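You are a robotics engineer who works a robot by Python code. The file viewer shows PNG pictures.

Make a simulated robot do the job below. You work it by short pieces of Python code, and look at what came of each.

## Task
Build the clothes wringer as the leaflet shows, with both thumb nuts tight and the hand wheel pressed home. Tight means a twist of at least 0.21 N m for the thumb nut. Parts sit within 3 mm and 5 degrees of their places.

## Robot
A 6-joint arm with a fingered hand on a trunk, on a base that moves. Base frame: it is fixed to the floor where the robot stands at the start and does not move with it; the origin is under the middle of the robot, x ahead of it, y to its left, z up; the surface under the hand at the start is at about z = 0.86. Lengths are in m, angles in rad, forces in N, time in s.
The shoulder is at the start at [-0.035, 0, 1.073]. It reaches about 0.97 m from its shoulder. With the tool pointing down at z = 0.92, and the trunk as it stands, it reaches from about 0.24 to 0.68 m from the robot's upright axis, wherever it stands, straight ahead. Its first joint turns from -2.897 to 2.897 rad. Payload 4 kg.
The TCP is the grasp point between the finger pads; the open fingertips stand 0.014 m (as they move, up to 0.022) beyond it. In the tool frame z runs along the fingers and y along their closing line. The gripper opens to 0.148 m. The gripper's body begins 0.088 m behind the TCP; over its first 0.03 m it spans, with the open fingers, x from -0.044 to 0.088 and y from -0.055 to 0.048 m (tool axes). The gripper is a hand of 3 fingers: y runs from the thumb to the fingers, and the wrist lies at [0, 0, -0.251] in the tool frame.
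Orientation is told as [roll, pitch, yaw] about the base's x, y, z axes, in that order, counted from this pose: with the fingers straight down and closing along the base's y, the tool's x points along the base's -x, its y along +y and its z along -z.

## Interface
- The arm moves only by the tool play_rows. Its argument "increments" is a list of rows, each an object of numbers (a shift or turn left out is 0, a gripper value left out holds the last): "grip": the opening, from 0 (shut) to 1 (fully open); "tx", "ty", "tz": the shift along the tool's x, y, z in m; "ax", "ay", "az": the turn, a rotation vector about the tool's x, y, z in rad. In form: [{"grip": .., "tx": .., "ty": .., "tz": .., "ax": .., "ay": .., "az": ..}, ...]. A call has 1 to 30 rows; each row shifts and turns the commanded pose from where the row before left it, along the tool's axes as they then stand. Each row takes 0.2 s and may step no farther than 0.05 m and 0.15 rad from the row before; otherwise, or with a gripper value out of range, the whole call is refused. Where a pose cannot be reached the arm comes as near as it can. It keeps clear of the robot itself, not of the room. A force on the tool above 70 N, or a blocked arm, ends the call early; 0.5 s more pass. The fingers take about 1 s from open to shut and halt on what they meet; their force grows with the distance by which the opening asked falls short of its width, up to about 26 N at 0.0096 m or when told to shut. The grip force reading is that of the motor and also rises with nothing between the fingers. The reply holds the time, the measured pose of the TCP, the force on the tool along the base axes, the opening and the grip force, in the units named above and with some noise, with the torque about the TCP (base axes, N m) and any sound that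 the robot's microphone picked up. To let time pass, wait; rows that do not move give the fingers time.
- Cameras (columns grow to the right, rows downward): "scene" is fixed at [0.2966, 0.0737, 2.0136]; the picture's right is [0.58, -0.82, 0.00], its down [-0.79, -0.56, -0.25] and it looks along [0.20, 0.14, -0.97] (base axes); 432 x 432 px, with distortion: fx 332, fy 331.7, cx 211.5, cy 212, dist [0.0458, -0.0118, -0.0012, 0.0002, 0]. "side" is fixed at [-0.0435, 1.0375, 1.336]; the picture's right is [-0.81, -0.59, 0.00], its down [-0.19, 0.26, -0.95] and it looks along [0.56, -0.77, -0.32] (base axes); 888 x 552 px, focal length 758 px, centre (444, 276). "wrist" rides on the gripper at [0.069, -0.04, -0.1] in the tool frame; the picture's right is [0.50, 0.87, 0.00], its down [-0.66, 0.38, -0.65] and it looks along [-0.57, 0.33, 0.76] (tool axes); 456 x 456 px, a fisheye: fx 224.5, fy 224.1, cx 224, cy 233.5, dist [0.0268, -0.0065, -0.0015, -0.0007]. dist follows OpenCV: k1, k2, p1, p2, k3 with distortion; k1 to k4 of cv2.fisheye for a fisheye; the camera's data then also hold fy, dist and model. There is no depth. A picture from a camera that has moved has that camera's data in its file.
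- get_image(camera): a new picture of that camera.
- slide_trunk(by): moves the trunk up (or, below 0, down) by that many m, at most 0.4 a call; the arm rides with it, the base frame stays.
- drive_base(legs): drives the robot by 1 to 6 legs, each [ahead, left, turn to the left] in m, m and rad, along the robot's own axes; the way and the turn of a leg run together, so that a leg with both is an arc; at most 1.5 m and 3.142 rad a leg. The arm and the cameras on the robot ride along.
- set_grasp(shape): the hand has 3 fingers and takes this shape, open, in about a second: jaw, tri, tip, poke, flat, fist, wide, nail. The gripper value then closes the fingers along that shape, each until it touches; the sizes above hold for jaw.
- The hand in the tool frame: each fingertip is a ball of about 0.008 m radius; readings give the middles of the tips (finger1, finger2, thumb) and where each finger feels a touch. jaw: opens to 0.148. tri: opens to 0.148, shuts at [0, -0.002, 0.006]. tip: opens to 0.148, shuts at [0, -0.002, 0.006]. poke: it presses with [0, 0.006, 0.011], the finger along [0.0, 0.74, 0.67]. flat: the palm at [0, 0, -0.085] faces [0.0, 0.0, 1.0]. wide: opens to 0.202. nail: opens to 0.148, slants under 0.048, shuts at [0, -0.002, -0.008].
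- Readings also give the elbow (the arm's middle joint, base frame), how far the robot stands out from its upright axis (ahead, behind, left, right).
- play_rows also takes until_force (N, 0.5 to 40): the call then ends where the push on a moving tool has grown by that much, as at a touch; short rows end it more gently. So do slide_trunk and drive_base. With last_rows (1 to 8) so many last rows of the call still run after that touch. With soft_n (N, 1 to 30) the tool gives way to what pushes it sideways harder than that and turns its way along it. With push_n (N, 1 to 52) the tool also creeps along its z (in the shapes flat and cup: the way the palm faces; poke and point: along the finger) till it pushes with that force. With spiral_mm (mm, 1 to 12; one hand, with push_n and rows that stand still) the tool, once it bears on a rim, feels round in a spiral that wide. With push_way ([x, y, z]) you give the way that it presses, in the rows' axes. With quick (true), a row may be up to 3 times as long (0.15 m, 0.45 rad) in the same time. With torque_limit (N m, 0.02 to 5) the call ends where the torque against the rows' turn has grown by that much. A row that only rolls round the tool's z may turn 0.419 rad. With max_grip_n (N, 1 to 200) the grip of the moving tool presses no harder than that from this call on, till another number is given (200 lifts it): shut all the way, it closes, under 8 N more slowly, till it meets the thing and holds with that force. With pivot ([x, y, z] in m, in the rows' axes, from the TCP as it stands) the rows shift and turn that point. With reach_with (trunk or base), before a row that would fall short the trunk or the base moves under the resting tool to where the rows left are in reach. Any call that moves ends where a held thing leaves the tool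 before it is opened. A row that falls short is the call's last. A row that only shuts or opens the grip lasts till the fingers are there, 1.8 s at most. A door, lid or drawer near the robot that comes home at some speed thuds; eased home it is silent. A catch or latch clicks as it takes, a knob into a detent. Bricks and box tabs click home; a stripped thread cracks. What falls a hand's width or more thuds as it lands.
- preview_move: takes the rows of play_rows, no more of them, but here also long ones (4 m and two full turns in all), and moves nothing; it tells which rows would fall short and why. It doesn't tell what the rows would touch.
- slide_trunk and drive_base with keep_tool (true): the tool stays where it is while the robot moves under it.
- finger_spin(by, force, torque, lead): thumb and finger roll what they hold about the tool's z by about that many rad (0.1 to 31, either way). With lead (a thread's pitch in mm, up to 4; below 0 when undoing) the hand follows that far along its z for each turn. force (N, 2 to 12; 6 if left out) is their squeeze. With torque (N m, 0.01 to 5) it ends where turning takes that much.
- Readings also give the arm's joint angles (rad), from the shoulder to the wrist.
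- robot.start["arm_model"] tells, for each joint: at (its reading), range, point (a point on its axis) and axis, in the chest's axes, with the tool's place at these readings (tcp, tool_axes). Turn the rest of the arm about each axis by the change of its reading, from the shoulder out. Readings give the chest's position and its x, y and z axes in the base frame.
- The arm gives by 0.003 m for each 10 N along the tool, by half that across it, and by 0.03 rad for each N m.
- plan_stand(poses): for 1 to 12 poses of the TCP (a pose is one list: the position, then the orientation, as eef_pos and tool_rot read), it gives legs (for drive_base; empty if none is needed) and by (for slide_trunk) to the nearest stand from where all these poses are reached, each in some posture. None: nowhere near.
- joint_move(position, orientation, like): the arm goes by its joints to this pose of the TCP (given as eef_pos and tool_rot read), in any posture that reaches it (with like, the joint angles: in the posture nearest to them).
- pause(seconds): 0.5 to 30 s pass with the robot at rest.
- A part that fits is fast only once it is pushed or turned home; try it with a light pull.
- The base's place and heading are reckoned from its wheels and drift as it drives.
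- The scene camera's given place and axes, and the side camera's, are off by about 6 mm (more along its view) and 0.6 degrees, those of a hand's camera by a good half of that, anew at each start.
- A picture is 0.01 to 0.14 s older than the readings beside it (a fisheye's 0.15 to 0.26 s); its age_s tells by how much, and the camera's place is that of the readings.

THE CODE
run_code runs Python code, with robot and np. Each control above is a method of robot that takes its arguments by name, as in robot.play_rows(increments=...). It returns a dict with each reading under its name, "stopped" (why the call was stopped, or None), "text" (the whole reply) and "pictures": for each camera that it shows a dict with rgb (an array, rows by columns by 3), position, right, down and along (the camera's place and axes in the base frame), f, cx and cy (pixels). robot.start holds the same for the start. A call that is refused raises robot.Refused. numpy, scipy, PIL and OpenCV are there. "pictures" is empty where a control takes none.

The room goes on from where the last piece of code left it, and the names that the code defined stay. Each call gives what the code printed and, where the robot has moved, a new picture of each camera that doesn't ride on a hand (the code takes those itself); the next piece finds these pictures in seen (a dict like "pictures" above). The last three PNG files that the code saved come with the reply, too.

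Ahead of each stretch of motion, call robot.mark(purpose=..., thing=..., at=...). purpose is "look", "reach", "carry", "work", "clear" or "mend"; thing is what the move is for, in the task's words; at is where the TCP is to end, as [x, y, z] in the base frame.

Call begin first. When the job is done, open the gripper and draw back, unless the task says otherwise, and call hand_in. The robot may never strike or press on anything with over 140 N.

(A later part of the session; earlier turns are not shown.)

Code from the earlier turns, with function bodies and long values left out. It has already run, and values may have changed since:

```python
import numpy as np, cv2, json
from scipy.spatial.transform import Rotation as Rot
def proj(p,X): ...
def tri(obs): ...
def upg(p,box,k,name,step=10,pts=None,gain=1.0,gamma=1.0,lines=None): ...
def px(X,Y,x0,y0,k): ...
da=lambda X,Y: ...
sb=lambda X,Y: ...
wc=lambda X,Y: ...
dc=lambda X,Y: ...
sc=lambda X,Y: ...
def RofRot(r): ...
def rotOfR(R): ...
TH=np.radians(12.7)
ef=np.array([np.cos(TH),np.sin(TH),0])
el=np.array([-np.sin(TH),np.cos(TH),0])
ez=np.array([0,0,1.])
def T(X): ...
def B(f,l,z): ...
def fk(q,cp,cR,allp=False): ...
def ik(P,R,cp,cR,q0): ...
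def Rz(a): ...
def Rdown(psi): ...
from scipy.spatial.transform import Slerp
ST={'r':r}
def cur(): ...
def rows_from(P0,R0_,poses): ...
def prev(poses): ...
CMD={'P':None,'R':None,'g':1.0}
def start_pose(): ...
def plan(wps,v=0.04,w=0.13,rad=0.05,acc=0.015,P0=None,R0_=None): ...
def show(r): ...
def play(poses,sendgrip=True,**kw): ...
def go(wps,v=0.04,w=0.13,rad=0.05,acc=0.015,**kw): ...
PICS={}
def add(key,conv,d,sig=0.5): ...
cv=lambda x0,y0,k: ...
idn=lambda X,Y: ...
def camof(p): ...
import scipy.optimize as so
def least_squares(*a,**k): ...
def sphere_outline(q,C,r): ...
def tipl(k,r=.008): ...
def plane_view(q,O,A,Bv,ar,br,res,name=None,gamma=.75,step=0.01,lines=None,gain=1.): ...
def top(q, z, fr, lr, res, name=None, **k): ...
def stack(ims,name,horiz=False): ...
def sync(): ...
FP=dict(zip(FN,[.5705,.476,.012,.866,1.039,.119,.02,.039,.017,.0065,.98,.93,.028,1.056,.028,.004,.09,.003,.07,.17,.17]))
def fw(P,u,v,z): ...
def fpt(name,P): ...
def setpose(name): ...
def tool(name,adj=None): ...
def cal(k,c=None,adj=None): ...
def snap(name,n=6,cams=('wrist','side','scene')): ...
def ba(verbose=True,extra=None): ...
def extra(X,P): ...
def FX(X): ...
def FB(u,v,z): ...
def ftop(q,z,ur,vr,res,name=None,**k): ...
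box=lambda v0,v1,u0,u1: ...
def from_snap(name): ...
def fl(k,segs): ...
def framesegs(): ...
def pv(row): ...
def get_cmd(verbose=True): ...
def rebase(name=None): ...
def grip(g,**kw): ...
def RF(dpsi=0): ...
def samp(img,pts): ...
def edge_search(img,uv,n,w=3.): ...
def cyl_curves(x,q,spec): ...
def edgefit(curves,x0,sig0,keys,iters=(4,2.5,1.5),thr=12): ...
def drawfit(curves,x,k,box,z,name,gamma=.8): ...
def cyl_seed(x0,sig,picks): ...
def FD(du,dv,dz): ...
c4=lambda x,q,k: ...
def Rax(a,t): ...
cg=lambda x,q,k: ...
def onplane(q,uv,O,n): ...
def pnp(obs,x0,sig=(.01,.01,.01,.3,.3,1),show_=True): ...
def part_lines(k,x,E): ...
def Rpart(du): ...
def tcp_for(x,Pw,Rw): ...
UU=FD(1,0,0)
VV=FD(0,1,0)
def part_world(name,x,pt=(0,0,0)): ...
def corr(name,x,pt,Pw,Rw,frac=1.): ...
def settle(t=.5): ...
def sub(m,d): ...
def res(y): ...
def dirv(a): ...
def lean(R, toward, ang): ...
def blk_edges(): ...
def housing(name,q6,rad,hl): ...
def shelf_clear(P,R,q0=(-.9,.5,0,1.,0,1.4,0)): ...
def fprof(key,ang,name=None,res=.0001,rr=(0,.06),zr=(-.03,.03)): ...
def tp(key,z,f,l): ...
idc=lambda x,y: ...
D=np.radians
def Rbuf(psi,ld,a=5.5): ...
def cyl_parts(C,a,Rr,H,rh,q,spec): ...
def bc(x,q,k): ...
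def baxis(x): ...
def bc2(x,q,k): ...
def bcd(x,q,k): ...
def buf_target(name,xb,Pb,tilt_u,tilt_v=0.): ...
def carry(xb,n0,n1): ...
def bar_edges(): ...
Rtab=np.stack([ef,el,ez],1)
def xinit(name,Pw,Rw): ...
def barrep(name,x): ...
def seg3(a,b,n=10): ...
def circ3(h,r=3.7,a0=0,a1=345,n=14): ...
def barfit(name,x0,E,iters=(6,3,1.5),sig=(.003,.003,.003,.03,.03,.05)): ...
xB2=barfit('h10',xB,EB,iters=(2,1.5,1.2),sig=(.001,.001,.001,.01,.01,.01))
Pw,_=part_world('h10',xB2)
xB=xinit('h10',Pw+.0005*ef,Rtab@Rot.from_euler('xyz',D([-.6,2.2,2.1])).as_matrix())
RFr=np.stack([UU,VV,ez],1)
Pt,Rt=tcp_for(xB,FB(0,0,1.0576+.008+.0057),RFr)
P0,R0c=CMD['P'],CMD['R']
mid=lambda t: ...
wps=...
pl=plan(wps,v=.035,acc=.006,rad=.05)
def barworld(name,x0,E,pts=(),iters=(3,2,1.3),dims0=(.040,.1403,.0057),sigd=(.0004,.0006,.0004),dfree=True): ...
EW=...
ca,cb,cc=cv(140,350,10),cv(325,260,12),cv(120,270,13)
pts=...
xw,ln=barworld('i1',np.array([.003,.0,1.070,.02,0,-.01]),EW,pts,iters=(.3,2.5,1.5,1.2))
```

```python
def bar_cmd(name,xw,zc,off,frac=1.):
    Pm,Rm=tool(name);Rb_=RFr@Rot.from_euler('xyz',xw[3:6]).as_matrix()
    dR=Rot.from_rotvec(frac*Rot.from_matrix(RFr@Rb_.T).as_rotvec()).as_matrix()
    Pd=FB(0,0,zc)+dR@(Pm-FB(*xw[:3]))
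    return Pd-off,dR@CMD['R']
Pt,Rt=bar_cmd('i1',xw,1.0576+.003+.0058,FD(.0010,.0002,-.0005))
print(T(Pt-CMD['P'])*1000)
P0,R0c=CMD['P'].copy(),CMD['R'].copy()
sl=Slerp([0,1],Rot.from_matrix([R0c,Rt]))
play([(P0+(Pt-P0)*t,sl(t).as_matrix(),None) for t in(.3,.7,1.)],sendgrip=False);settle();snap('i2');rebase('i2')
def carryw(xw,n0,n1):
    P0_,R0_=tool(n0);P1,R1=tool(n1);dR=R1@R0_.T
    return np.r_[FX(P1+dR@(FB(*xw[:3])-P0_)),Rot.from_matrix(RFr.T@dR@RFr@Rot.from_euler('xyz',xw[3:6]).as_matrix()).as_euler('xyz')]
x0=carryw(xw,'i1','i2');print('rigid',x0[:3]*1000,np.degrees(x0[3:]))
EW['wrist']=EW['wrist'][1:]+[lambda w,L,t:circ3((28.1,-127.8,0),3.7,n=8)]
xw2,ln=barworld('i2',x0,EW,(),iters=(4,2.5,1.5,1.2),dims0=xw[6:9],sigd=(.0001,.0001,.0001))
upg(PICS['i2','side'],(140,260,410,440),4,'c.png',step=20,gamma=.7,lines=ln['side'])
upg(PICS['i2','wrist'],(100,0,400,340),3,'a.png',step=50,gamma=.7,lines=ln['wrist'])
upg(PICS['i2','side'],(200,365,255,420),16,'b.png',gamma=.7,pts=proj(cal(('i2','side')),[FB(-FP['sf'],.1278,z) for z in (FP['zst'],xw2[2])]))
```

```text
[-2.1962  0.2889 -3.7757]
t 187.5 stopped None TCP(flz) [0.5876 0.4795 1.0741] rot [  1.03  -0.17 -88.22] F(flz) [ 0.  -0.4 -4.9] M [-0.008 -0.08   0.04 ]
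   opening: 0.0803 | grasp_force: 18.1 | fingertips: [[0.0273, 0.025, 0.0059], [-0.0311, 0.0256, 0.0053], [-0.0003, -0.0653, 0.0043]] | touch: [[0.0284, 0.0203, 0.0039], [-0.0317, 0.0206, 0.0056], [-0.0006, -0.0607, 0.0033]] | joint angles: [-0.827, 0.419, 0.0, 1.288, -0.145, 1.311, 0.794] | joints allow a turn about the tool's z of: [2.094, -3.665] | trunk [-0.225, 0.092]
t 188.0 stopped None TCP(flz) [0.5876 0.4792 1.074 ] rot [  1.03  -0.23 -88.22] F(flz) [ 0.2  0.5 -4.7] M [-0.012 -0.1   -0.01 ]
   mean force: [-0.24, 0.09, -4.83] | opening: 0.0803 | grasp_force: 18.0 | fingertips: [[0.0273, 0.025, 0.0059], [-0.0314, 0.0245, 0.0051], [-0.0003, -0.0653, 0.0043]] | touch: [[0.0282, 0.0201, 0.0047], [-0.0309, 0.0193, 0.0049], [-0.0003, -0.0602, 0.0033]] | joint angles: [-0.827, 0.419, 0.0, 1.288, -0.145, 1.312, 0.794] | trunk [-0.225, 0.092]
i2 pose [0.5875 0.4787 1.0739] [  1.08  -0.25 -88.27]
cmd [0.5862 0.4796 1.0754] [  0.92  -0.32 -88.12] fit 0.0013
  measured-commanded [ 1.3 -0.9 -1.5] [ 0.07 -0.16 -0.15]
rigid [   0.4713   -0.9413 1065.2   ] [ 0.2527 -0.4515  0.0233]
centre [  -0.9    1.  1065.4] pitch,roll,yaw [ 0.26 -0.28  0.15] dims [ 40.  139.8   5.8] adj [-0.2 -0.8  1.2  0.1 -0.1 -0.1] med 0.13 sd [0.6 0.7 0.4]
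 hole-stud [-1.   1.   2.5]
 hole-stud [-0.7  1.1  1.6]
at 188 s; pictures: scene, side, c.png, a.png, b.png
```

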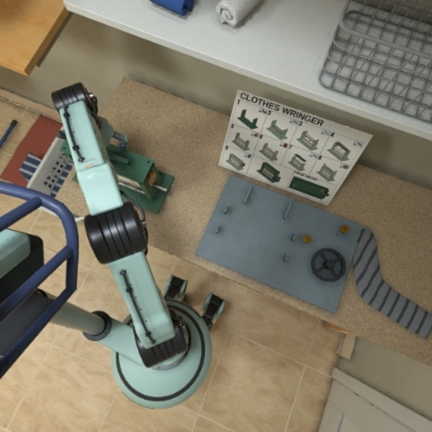

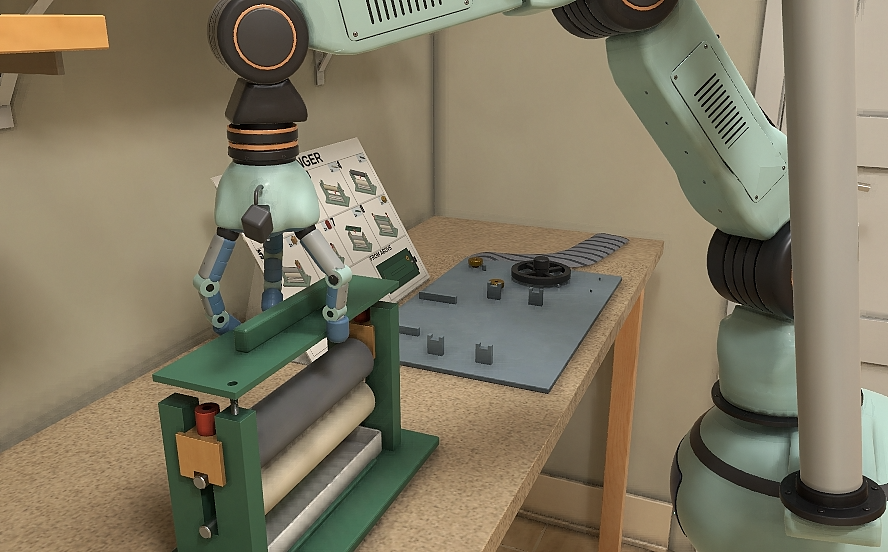

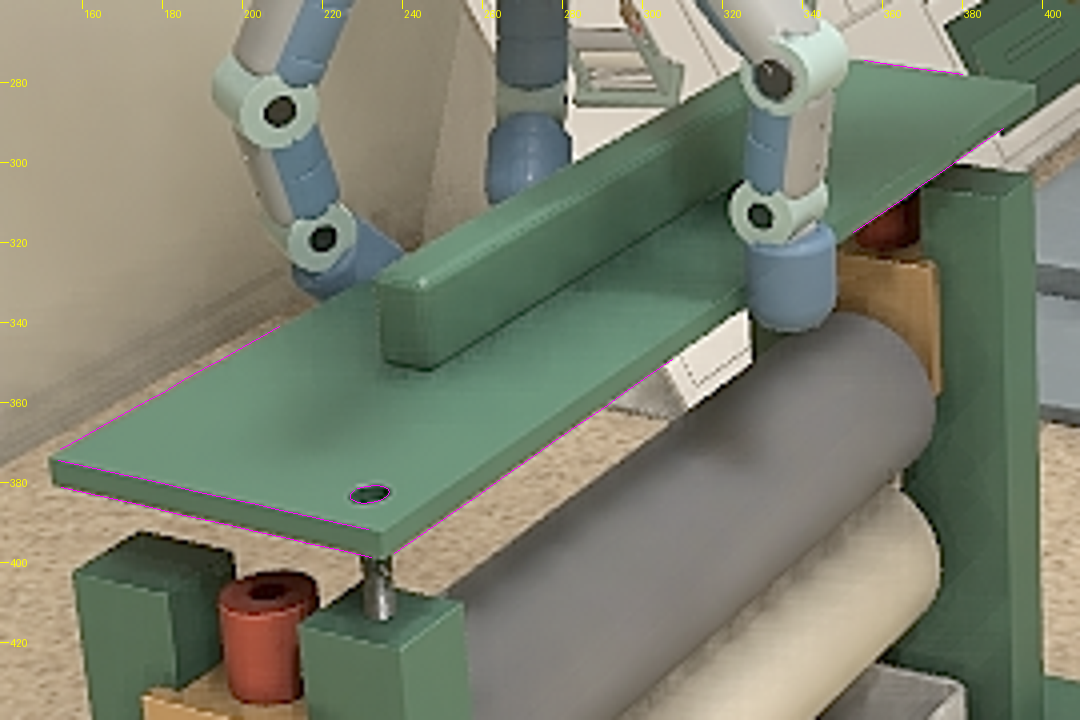

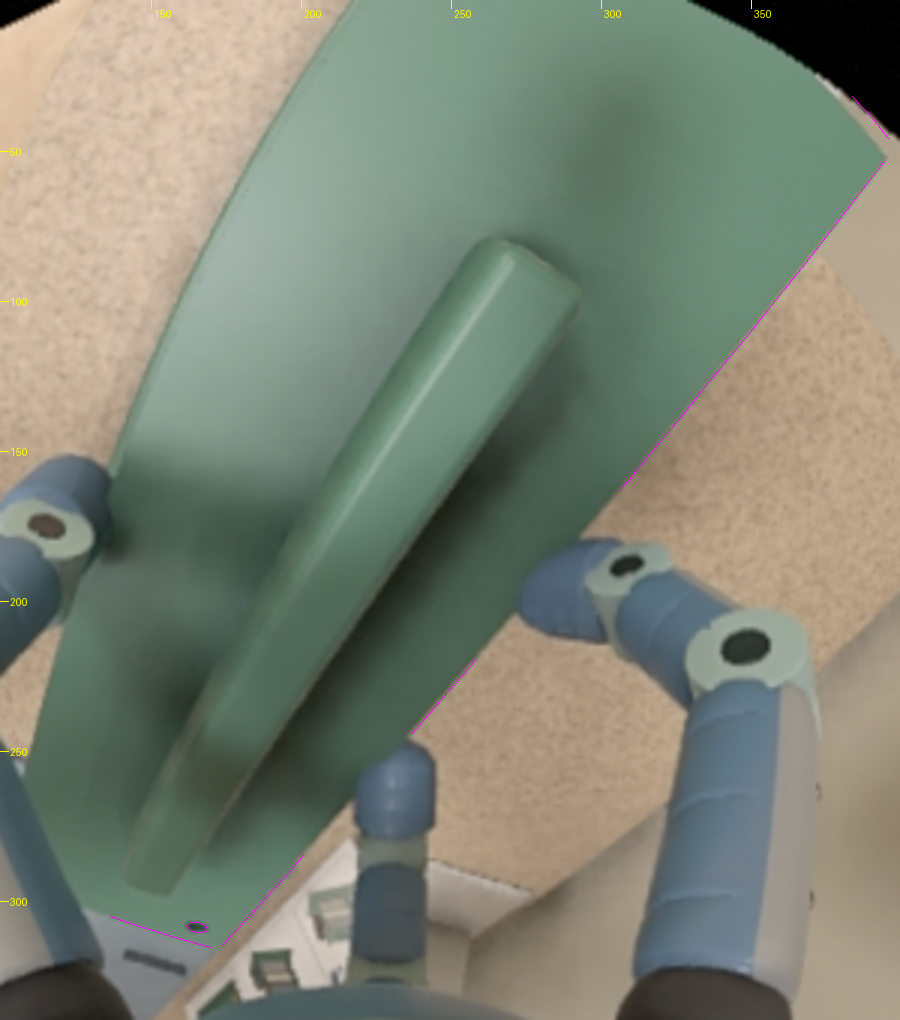

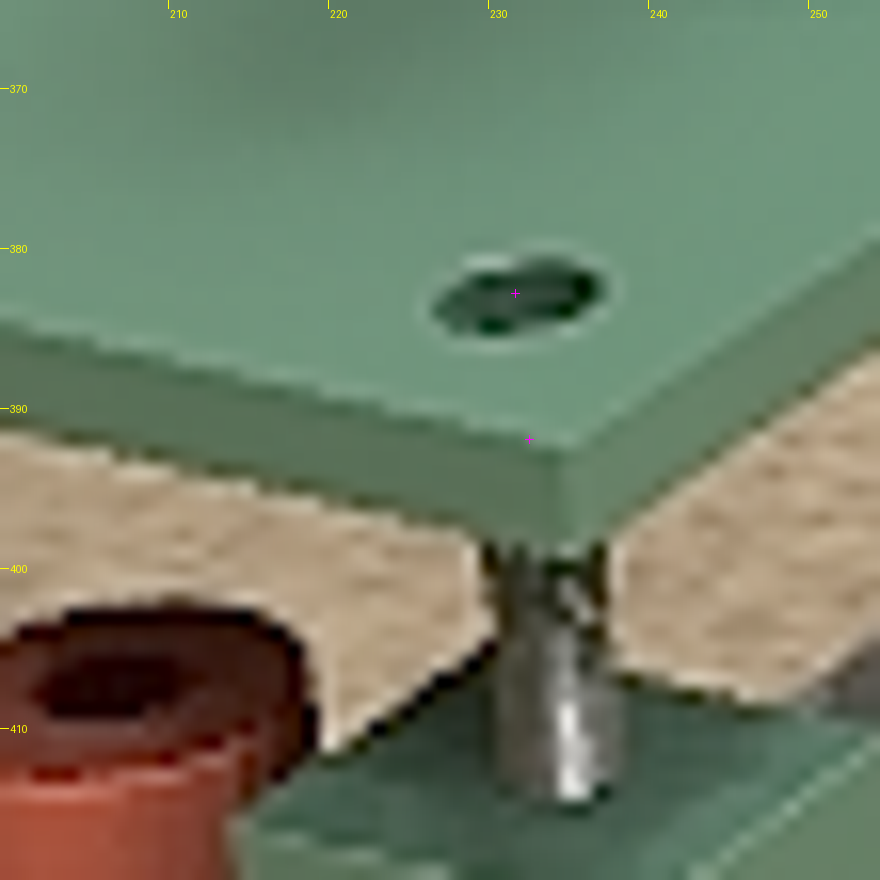

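```python
EW['wrist']=[f for i,f in enumerate(EW['wrist']) if i!=3]
pts=[('wrist',lambda w,L,t:(w,L,0),cv(100,0,3)(887,157))]
xw2,ln=barworld('i2',x0,EW,pts,iters=(2.5,1.5,1.2),dims0=xw[6:9],sigd=(.0001,.0001,.0001))
xw1,ln=barworld('i1',xw,EW,[('wrist',lambda w,L,t:(w,L,0),cv(100,0,3)(889,158))],iters=(1.5,1.2),dims0=xw[6:9],sigd=(.0001,.0001,.0001))
upg(PICS['i2','wrist'],(360,20,420,80),12,'a.png',gamma=.7,pts=[cv(100,0,3)(887,157)])
```

```text
centre [   0.3   -0.6 1064.6] pitch,roll,yaw [ 0.17 -0.34  0.06] dims [ 40.  139.9   5.8] adj [ 0.1 -0.3  0.6  0.   0.3  0.2] med 0.12 sd [0.5 0.6 0.3]
 pts [0.1 0.1]
 hole-stud [ 0.4 -0.6  1.4]
 hole-stud [ 0.3 -0.6  1. ]
centre [   3.7    0.2 1069.4] pitch,roll,yaw [ 1.04 -1.28 -0.79] dims [ 40.  139.8   5.8] adj [ 0.1 -0.2  0.5 -0.   0.6  0.7] med 0.1 sd [0.5 0.6 0.3]
 pts [0.1 0.1]
 hole-stud [5.7 0.7 7.7]
 hole-stud [ 2.  -0.1  4.3]
at 188 s; pictures: a.png
```

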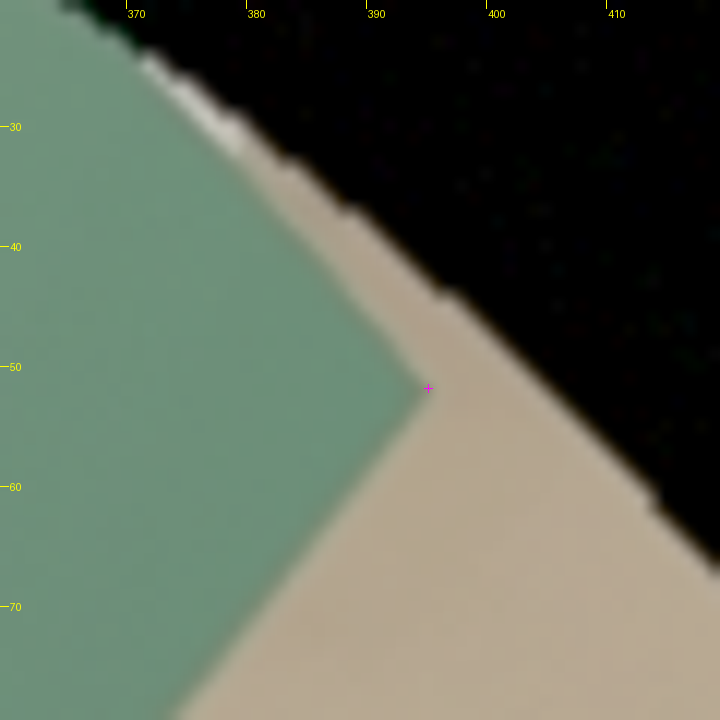

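```python
P0,Rc=CMD['P'].copy(),CMD['R'].copy()
d=FD(-.0003,0.0005,0)
dz=[.0005,.0013,.0023,.0035,.005,.007,.009,.0115,.014,.016,.018,.0195,.0208]
play([(P0+d-z*ez,Rc,None) for z in dz],sendgrip=False,until_force=3.5);settle();snap('i3');rebase('i3')
x0=carryw(xw2,'i2','i3');print('rigid',x0[:3]*1000,np.degrees(x0[3:]))
upg(PICS['i3','side'],(140,260,410,440),4,'c.png',step=20,gamma=.7)
upg(PICS['i3','wrist'],(120,270,200,335),13,'a.png',gamma=.7)
```

```text
t 191.1 stopped None TCP(flz) [0.5861 0.4801 1.0538] rot [  1.03  -0.34 -88.22] F(flz) [ 0.9 -0.4 -3.4] M [ 0.031 -0.089  0.05 ]
   opening: 0.0807 | grasp_force: 18.0 | fingertips: [[0.0293, 0.0239, 0.0051], [-0.0319, 0.0241, 0.0043], [0.0006, -0.0663, 0.0052]] | touch: [[0.0291, 0.0193, 0.0055], [-0.0327, 0.0189, 0.0051], [0.0001, -0.0613, 0.0029]] | joint angles: [-0.824, 0.429, 0.0, 1.326, -0.147, 1.262, 0.798] | joints allow a turn about the tool's z of: [2.094, -3.665] | trunk [-0.225, 0.092]
t 191.6 stopped None TCP(flz) [0.5862 0.4802 1.0538] rot [  1.09  -0.29 -88.22] F(flz) [ 0.1  0.5 -2.9] M [ 0.042 -0.04   0.01 ]
   mean force: [0.92, -0.39, -3.01] | opening: 0.0807 | grasp_force: 17.4 | fingertips: [[0.0293, 0.0239, 0.0051], [-0.0321, 0.023, 0.0042], [0.0006, -0.0663, 0.0052]] | touch: [[0.0289, 0.0192, 0.0054], [-0.0312, 0.0186, 0.0046], [-0.0004, -0.061, 0.0035]] | joint angles: [-0.824, 0.429, 0.0, 1.326, -0.147, 1.262, 0.796] | trunk [-0.225, 0.092]
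i3 pose [0.5869 0.4788 1.0541] [  1.09  -0.32 -88.2 ]
cmd [0.5863 0.4792 1.0543] [  0.92  -0.32 -88.11] fit 0.001
  measured-commanded [ 0.6 -0.4 -0.2] [ 0.01 -0.18 -0.09]
rigid [  -0.2598   -0.5532 1044.7543] [ 0.107  -0.3525  0.1391]
at 192 s; pictures: scene, side, c.png, a.png
```

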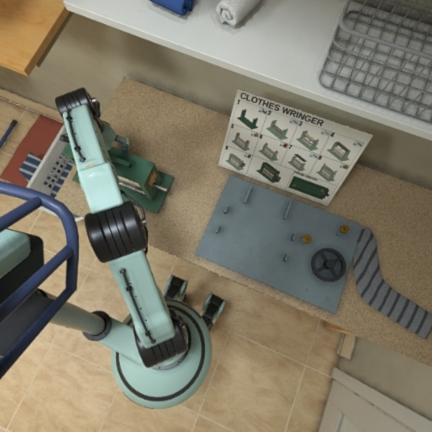

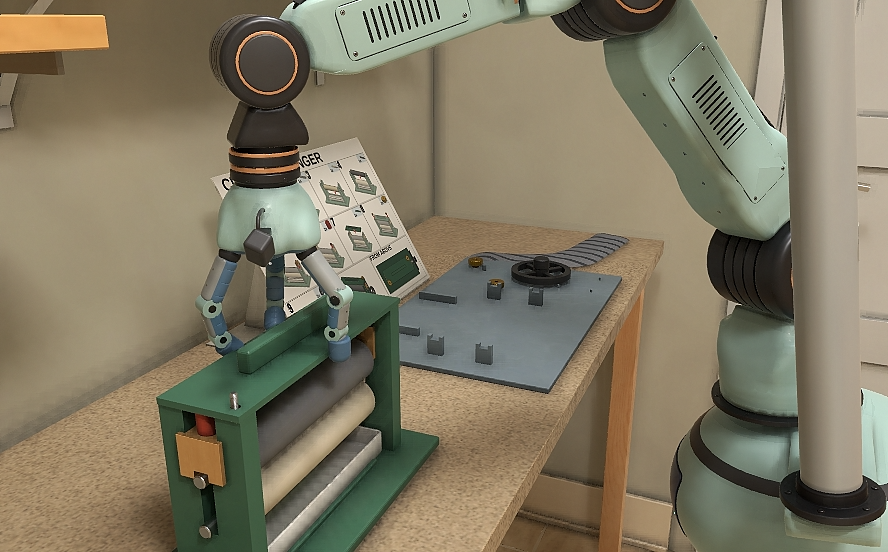

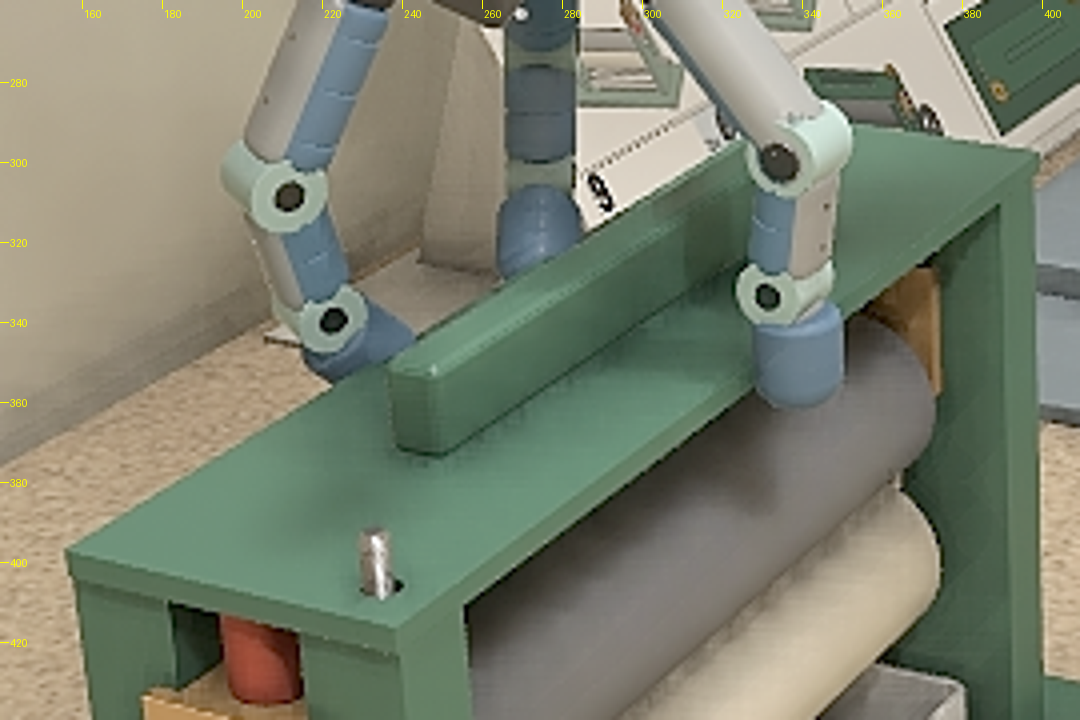

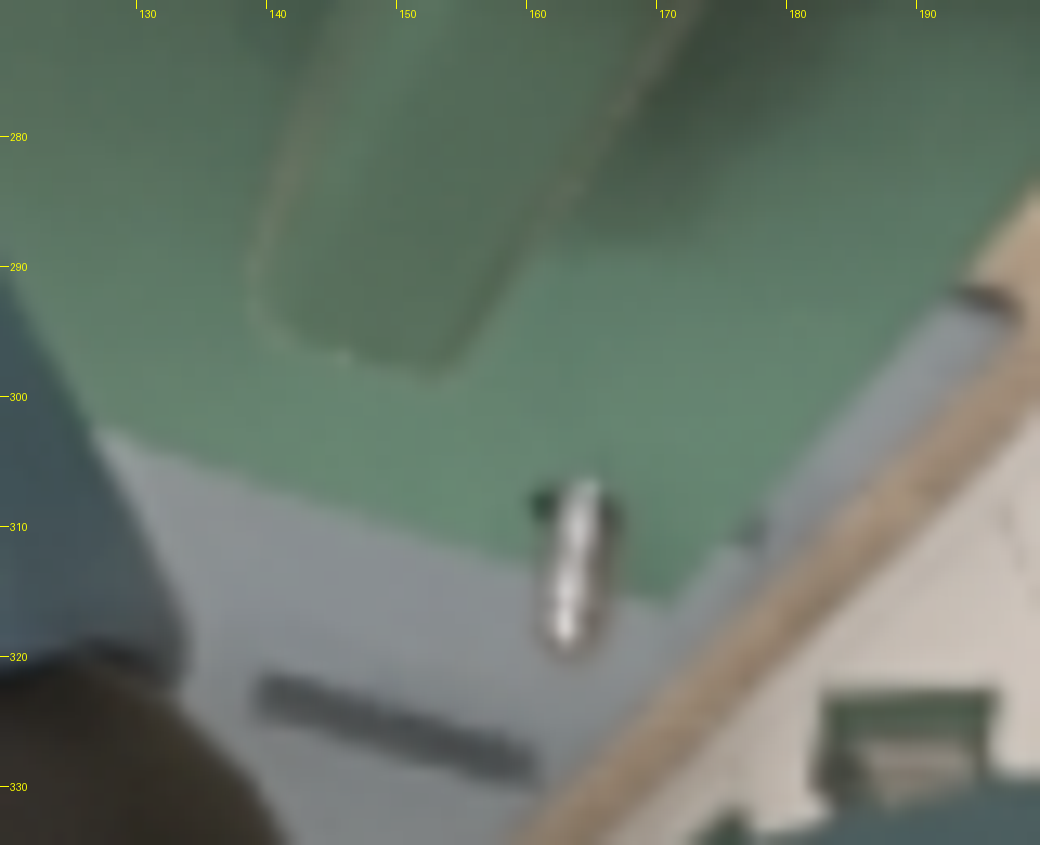

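```python
P0,Rc=CMD['P'].copy(),CMD['R'].copy()
play([(P0-.0012*ez,Rc,None)],sendgrip=False)
Pe=P0+.06*ez
robot.mark(purpose='clear',thing='top bar',at=[float(x) for x in Pe])
r=robot.set_grasp(shape='tip');ST['r']=r;CMD['g']=1.;show(r);print(r['text'])
snap('i4');rebase('i4')
upg(PICS['i4','side'],(140,260,410,440),4,'c.png',step=20,gamma=.7)
```

```text
t 191.9 stopped None TCP(flz) [0.5862 0.4802 1.0538] rot [  1.09  -0.29 -88.27] F(flz) [ 0.5  0.1 -3. ] M [-0.006 -0.07   0.07 ]
   opening: 0.0807 | grasp_force: 17.5 | fingertips: [[0.0293, 0.0239, 0.0051], [-0.0321, 0.023, 0.0042], [0.0006, -0.0663, 0.0052]] | touch: [[0.0288, 0.0187, 0.0053], [-0.0322, 0.0174, 0.0054], [-0.0008, -0.0608, 0.0031]] | joint angles: [-0.824, 0.429, 0.0, 1.326, -0.147, 1.262, 0.796] | joints allow a turn about the tool's z of: [2.094, -3.665] | trunk [-0.225, 0.092]
t 192.8 stopped None TCP(flz) [0.5843 0.4799 1.0527] rot [  0.86  -0.29 -88.22] F(flz) [-0.2  0.2 -0.6] M [ 0.014  0.017 -0.01 ]
   opening: 0.1394 | grasp_force: 0.0 | fingertips: [[0.0665, 0.0402, 0.0072], [-0.0677, 0.0397, 0.0075], [0.0003, -0.0813, 0.0074]] | joint angles: [-0.824, 0.429, 0.0, 1.33, -0.145, 1.262, 0.798] | trunk [-0.225, 0.092]
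time: 192.8
eef_pos: [0.4645, 0.5966, 1.0527]
tool_rot: [0.015, -0.005, -1.318]
contact_force: [-0.2, 0.2, -0.6]
moment: [0.01, 0.02, -0.01]
opening: 0.1394
grasp_force: 0.0
shape: tip
fingertips: [[0.0665, 0.0402, 0.0072], [-0.0677, 0.0397, 0.0075], [0.0003, -0.0813, 0.0074]]
joint angles: [-0.824, 0.429, 0.0, 1.33, -0.145, 1.262, 0.798]
elbow: [0.2852, 0.3041, 1.3706]
trunk travel left (down, up): [-0.225, 0.092]
robot x, y, heading: [0.168, 0.1378, 0.194]
stands out: [0.435, 0.302, 0.485, 0.26]
chest position: [0.1049, 0.1283, 1.0769]
chest axes: [[0.9679, 0.1863, -0.1686], [-0.189, 0.982, 0.0], [0.1656, 0.0318, 0.9857]]
i4 pose [0.5856 0.4792 1.0537] [  0.89  -0.31 -88.27]
cmd [0.587  0.4797 1.0547] [  0.91  -0.32 -88.1 ] fit 0.0035
  measured-commanded [-1.3 -0.5 -1. ] [ 0.01  0.02 -0.17]
at 193 s; pictures: scene, side, c.png
```

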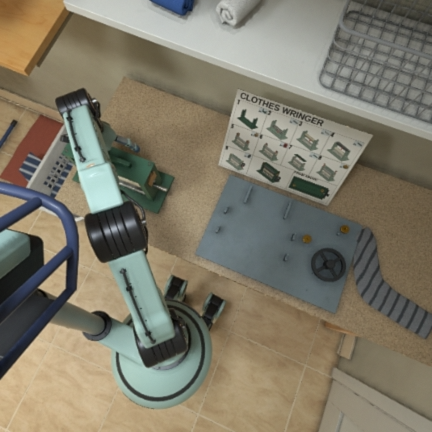

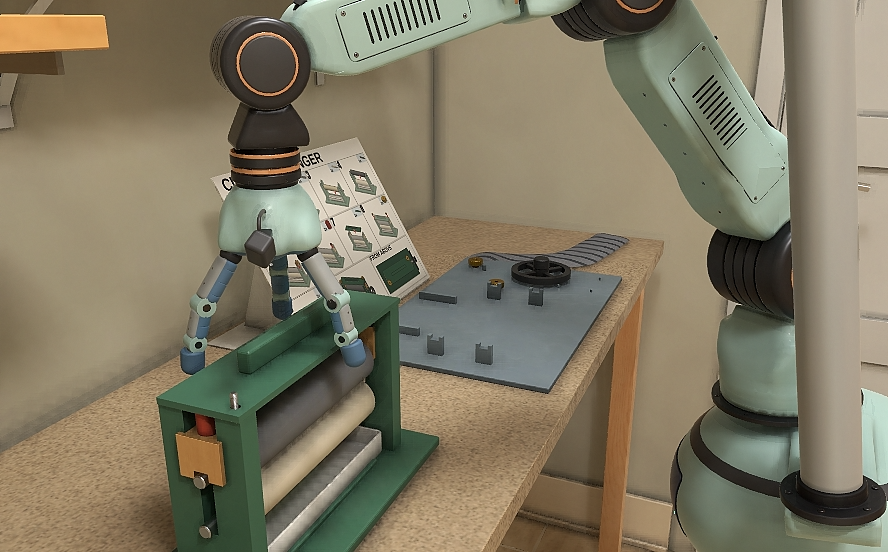

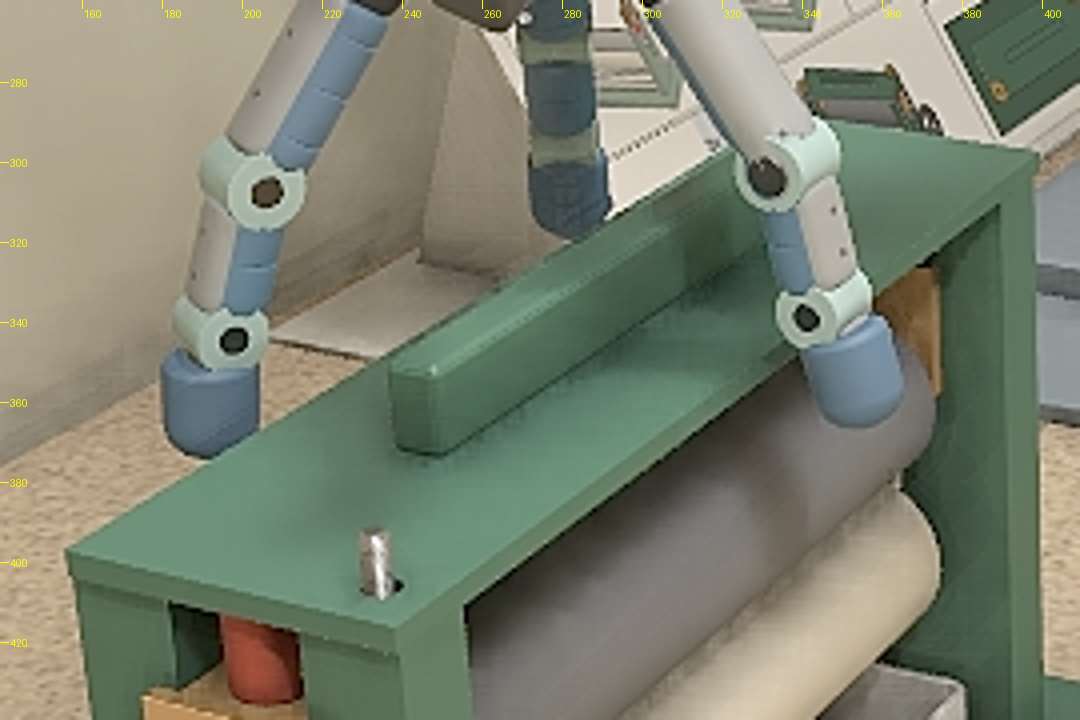

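```python
Rn=Rdown(D(-103))
N1=B(.6147,-.2075,.8786)
Pg=N1+.0120*ez
Ph=Pg+.028*ez
P0,R0c=CMD['P'],CMD['R']
mid=lambda t:Slerp([0,1],Rot.from_matrix([R0c,Rn]))(t).as_matrix()
wps=[(B(.587,.475,1.118),R0c,1.),(B(.592,.24,1.118),mid(.4),.62),(B(.612,-.17,1.0),mid(.97),.28),(Ph+.03*ez,Rn,.28),(Ph,Rn,.28)]
pl=plan(wps,v=.045,acc=.012,rad=.025)
print(len(pl),[(T(p[0]).round(3),round(p[2],2)) for p in pl[:9]])
play(pl[:4]) if False else None
robot.mark(purpose='reach',thing='thumb nut',at=[float(x) for x in Pg])
play(pl);settle();snap('j1');rebase('j1')
top(('j1','wrist'),.8786,(.56,.68),(-.14,-.27),.00015,gamma=.7).save('a.png')
upg(PICS['j1','side'],(465,240,535,305),14,'b.png',gamma=.7)
```

```text
22 [(array([0.587, 0.479, 1.062]), 1.0), (array([0.587, 0.478, 1.081]), 1.0), (array([0.587, 0.472, 1.108]), 1.0), (array([0.588, 0.439, 1.118]), 0.94), (array([0.589, 0.395, 1.118]), 0.87), (array([0.59 , 0.351, 1.118]), 0.8), (array([0.591, 0.306, 1.118]), 0.73), (array([0.592, 0.262, 1.118]), 0.66), (array([0.593, 0.218, 1.112]), 0.6)]
t 197.7 stopped None TCP(flz) [ 0.6146 -0.2084  0.9156] rot [  -0.11   -0.06 -102.6 ] F(flz) [-0.6 -0.3  0.3] M [-0.01   0.002  0.03 ]
   opening: 0.0426 | grasp_force: 0.1 | fingertips: [[0.0245, 0.0155, 0.0059], [-0.0254, 0.0142, 0.0057], [-0.0002, -0.0294, 0.0057]] | joint angles: [0.583, 0.501, 0.0, 1.588, 0.113, 0.916, -0.457] | joints allow a turn about the tool's z of: [3.316, -2.443] | trunk [-0.225, 0.092]
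t 198.2 stopped None TCP(flz) [ 0.6146 -0.2084  0.9161] rot [   0.     -0.06 -102.6 ] F(flz) [0.1 0.1 0.3] M [-0.027  0.016  0.03 ]
   mean force: [-0.04, -0.11, 0.06] | opening: 0.0426 | grasp_force: 0.0 | fingertips: [[0.0245, 0.0155, 0.0059], [-0.0254, 0.0142, 0.0057], [-0.0002, -0.0294, 0.0057]] | joint angles: [0.583, 0.499, 0.0, 1.59, 0.113, 0.915, -0.457] | trunk [-0.225, 0.092]
j1 pose [ 0.6149 -0.2088  0.9164] [  -0.07   -0.11 -102.61]
cmd [ 0.6138 -0.2071  0.9172] [  -0.03   -0.03 -102.99] fit 0.0007
  measured-commanded [ 1.1 -1.7 -0.8] [-0.07  0.06  0.38]
at 198 s; pictures: scene, side, a.png, b.png
```

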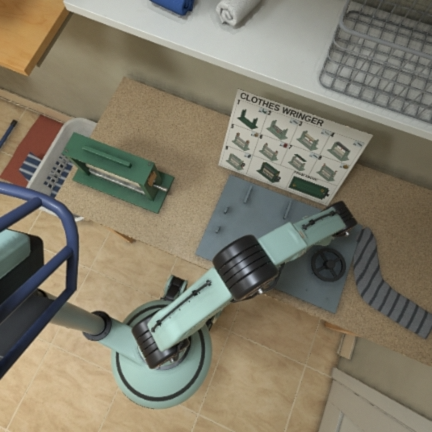

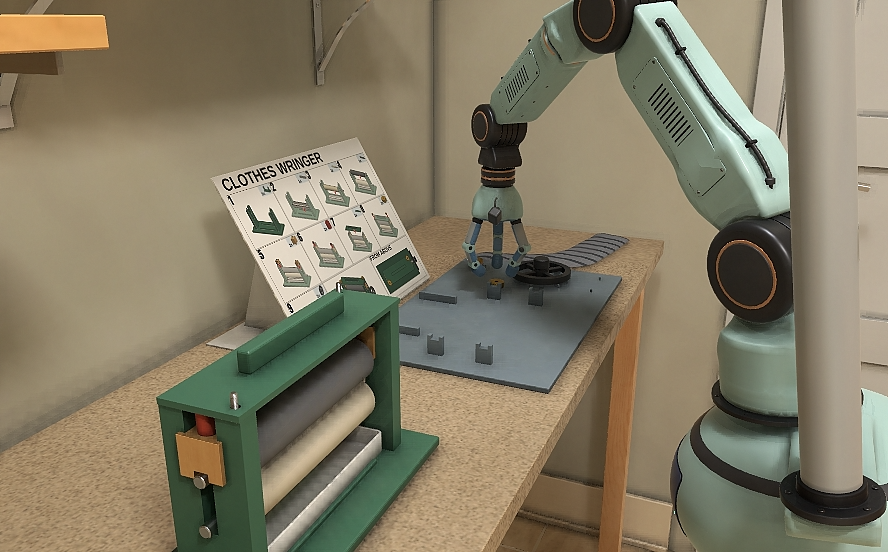

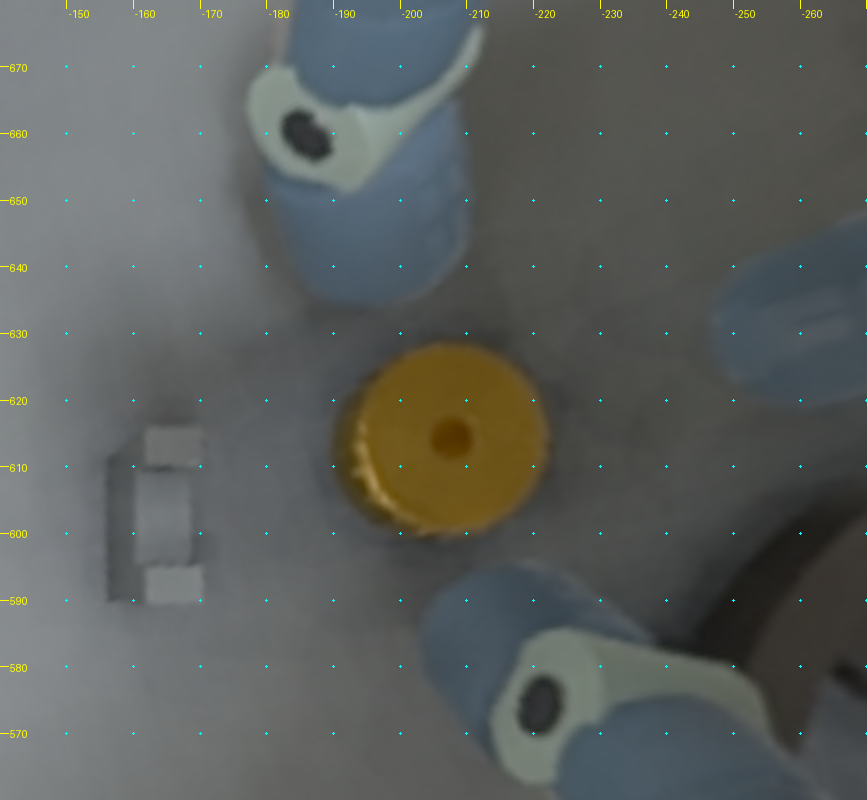

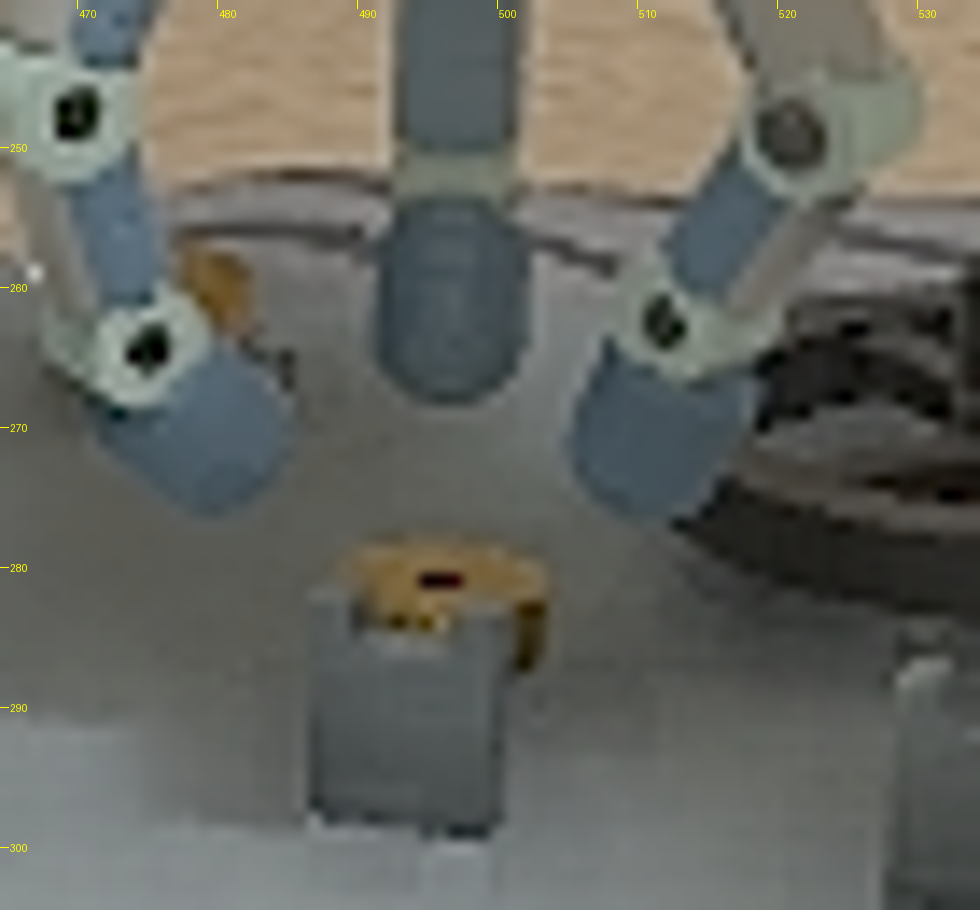

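```python
N1=B(.6142,-.2076,.8786)
Pg=N1+.0110*ez
Pc=Pg-(.0005*ef-.0004*el)
Rc=CMD['R'].copy()
go([(Pc+.012*ez,Rc,None),(Pc,Rc,None)],v=.008,acc=.004,rad=.006)
Pm=np.array(ST['r']['eef_pos']);print((T(Pm-Pg)*1000).round(1))
grip(0.,max_grip_n=6);settle();snap('j2');rebase('j2')
Pm,Rm=tool('j2')
upg(PICS['j2','wrist'],(160,160,290,280),8,'a.png',gamma=.6,pts=proj(cal(('j2','wrist')),[Pm+Rm[:,2]*k for k in (.009,.011,.013)]))
upg(PICS['j2','side'],(465,250,535,305),14,'b.png',gamma=.7)
```

```text
t 199.6 stopped None TCP(flz) [ 0.6138 -0.208   0.8897] rot [  -0.11   -0.06 -102.6 ] F(flz) [-0.9  0.5  0.7] M [-0.004 -0.02   0.01 ]
   opening: 0.0426 | grasp_force: 0.1 | fingertips: [[0.0245, 0.0155, 0.0059], [-0.0254, 0.0142, 0.0057], [-0.0002, -0.0294, 0.0057]] | joint angles: [0.581, 0.534, 0.0, 1.616, 0.119, 0.853, -0.464] | joints allow a turn about the tool's z of: [3.491, -2.443] | trunk [-0.225, 0.092]
[-0.4 -0.4  0.1]
t 201.1 stopped None TCP(flz) [ 0.614  -0.2081  0.8898] rot [   0.     -0.06 -102.6 ] F(flz) [ 1.  -0.1  0.2] M [ 0.001 -0.041  0.02 ]
   mean force: [-0.13, 0.13, 0.15] | opening: 0.023 | grasp_force: 5.8 | fingertips: [[0.0182, 0.01, 0.0054], [-0.0161, 0.0092, 0.0057], [0.0005, -0.0194, 0.0054]] | touch: [[0.0134, 0.0059, 0.0065], [-0.0102, 0.0054, 0.0056], [-0.0004, -0.0142, 0.0061]] | joint angles: [0.581, 0.534, 0.0, 1.616, 0.119, 0.853, -0.464] | joints allow a turn about the tool's z of: [3.491, -2.443] | trunk [-0.225, 0.092]
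t 201.6 stopped None TCP(flz) [ 0.614  -0.2081  0.8899] rot [   0.     -0.06 -102.6 ] F(flz) [-0.4 -0.9  0. ] M [-0.007 -0.029  0.04 ]
   mean force: [-0.26, -0.15, -0.13] | opening: 0.023 | grasp_force: 6.0 | fingertips: [[0.0182, 0.01, 0.0054], [-0.0161, 0.0092, 0.0057], [0.0005, -0.0194, 0.0054]] | touch: [[0.0128, 0.0054, 0.0061], [-0.0106, 0.0049, 0.006], [-0.001, -0.0144, 0.0067]] | joint angles: [0.581, 0.534, 0.0, 1.616, 0.119, 0.853, -0.464] | trunk [-0.225, 0.092]
j2 pose [ 0.6138 -0.2083  0.8897] [  -0.06   -0.06 -102.62]
cmd [ 0.6139 -0.2077  0.8894] [  -0.02   -0.04 -102.99] fit 0.0006
  measured-commanded [-0.1 -0.6  0.4] [-0.01  0.05  0.37]
at 202 s; pictures: scene, side, a.png, b.png
```

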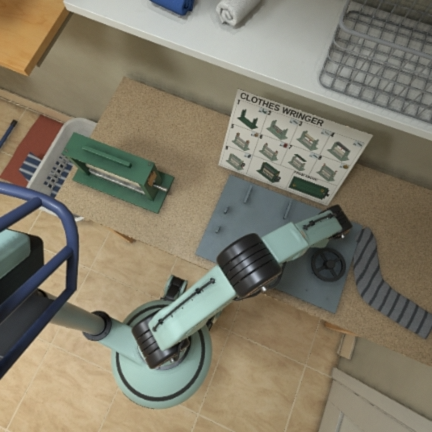

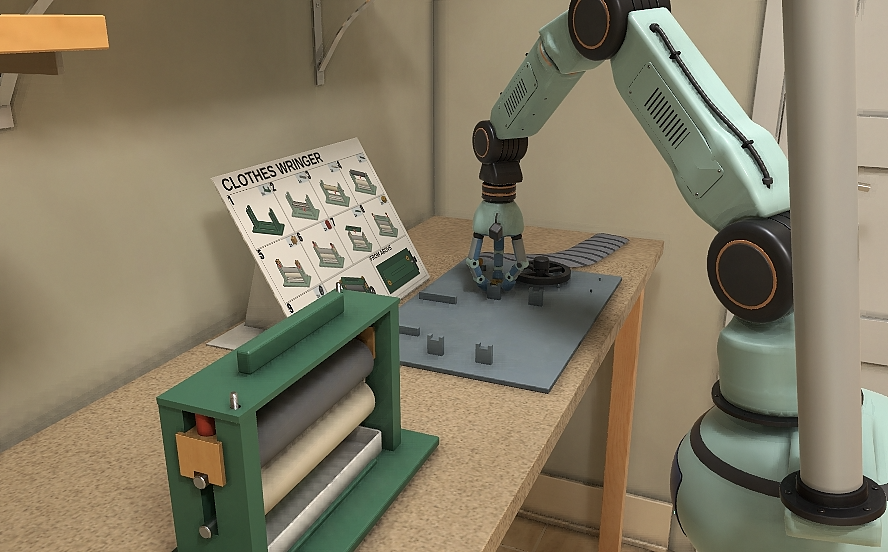

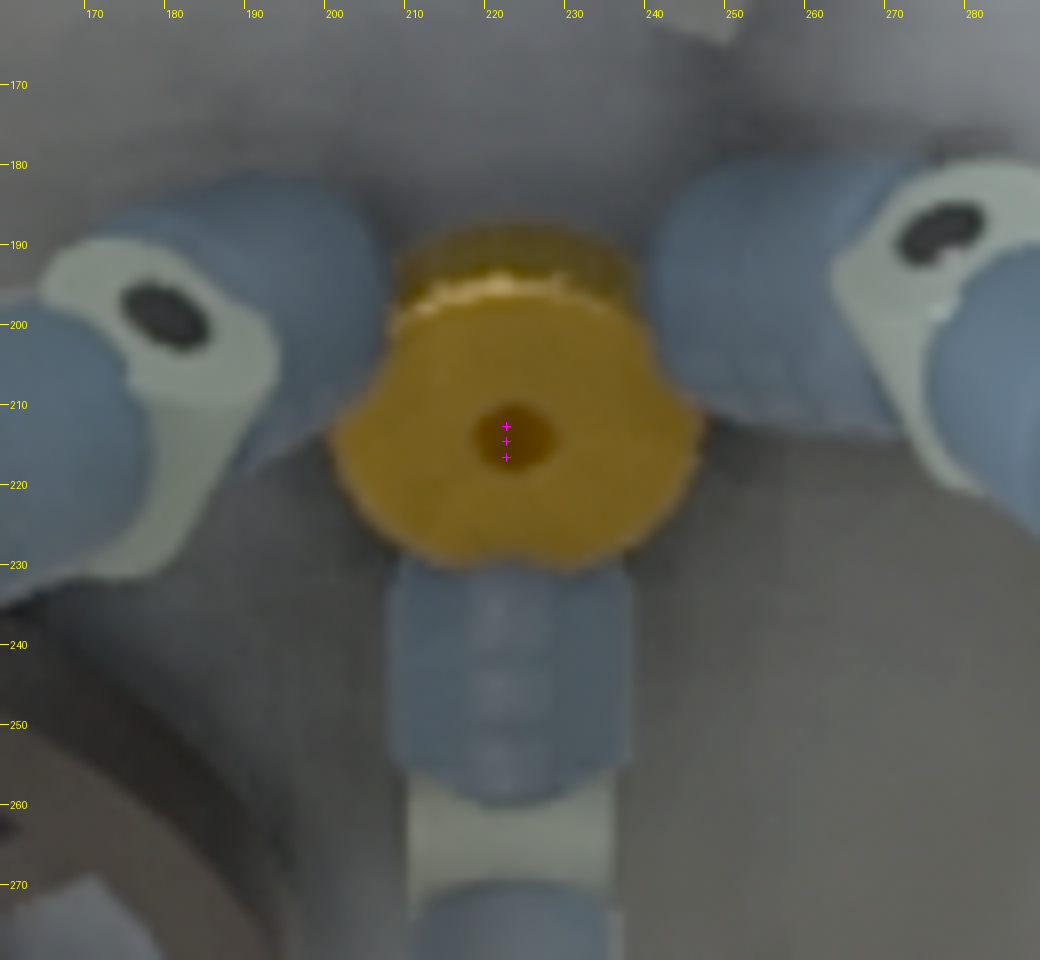

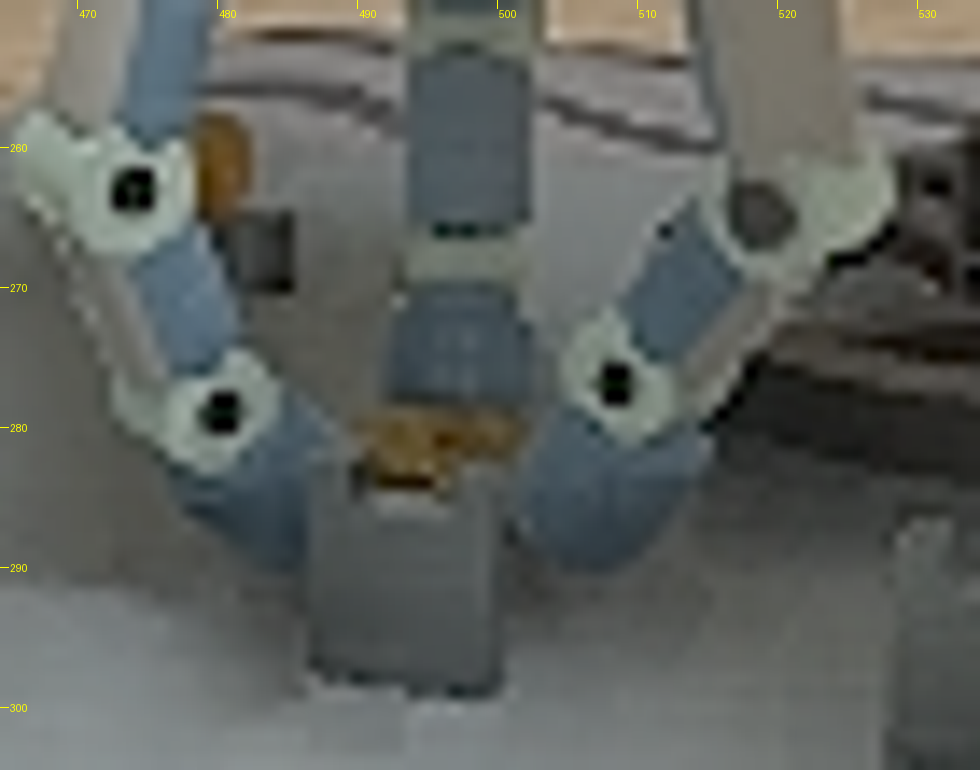

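```python
studR=FB(FP['sf'],-.1278,FP['zst']);studL=FB(-FP['sf'],.1278,FP['zst'])
Rs=Rdown(D(24))
Ph=studR+(.008+.027)*ez
P0,R0c=CMD['P'],CMD['R']
mid=lambda t:Slerp([0,1],Rot.from_matrix([R0c,Rs]))(t).as_matrix()
wps=[(P0+.05*ez,R0c,None),(B(.612,-.13,1.02),mid(.22),None),(B(.599,.24,1.122),mid(.9),None),(Ph+.028*ez,Rs,None),(Ph,Rs,None)]
pl=plan(wps,v=.042,w=.14,acc=.009,rad=.04)
print(len(pl),[T(p[0]).round(3) for p in pl[-8:]])
robot.mark(purpose='carry',thing='thumb nut',at=[float(x) for x in Ph-.010*ez])
play(pl,sendgrip=False);settle();snap('j3');rebase('j3')
upg(PICS['j3','wrist'],(150,120,300,260),7,'a.png',gamma=.6,pts=proj(cal(('j3','wrist')),[studR,studR-.0125*ez]))
upg(PICS['j3','side'],(305,240,380,310),13,'b.png',gamma=.7,pts=proj(cal(('j3','side')),[studR,studR+.008*ez,studR+.024*ez]))
```

```text
24 [array([0.601, 0.196, 1.11 ]), array([0.599, 0.229, 1.118]), array([0.599, 0.266, 1.121]), array([0.598, 0.306, 1.121]), array([0.598, 0.337, 1.121]), array([0.598, 0.35 , 1.111]), array([0.598, 0.35 , 1.098]), array([0.598, 0.35 , 1.093])]
t 206.9 stopped None TCP(flz) [0.5974 0.3502 1.0936] rot [-0.11  0.06 23.97] F(flz) [ 0.1 -0.4 -0.8] M [-0.015  0.024 -0.01 ]
   opening: 0.0227 | grasp_force: 6.1 | fingertips: [[0.0182, 0.01, 0.0054], [-0.0161, 0.0092, 0.0057], [0.0005, -0.0194, 0.0054]] | touch: [[0.0131, 0.0066, 0.0062], [-0.0122, 0.0045, 0.006], [-0.0006, -0.0124, 0.0059]] | joint angles: [-0.613, 0.206, 0.0, 1.527, -0.103, 1.276, -1.384] | joints allow a turn about the tool's z of: [4.363, -1.571] | trunk [-0.225, 0.092]
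t 207.4 stopped None TCP(flz) [0.5974 0.3503 1.0938] rot [-0.11  0.06 23.97] F(flz) [ 0.2  0.7 -0.5] M [-0.029  0.007 -0.02 ]
   mean force: [-0.07, -0.29, -0.99] | opening: 0.0227 | grasp_force: 5.9 | fingertips: [[0.0182, 0.01, 0.0054], [-0.0161, 0.0092, 0.0057], [0.0005, -0.0194, 0.0054]] | touch: [[0.0127, 0.007, 0.0055], [-0.0114, 0.0049, 0.0063], [-0.0008, -0.013, 0.0059]] | joint angles: [-0.613, 0.204, 0.0, 1.527, -0.103, 1.274, -1.384] | trunk [-0.225, 0.092]
j3 pose [0.5969 0.3511 1.0942] [-0.12  0.05 24.  ]
cmd [0.5974 0.3505 1.0924] [-0.04  0.05 24.07] fit 0.0007
  measured-commanded [-0.5  0.6  1.8] [-0.07 -0.03 -0.07]
at 207 s; pictures: scene, side, a.png, b.png
```

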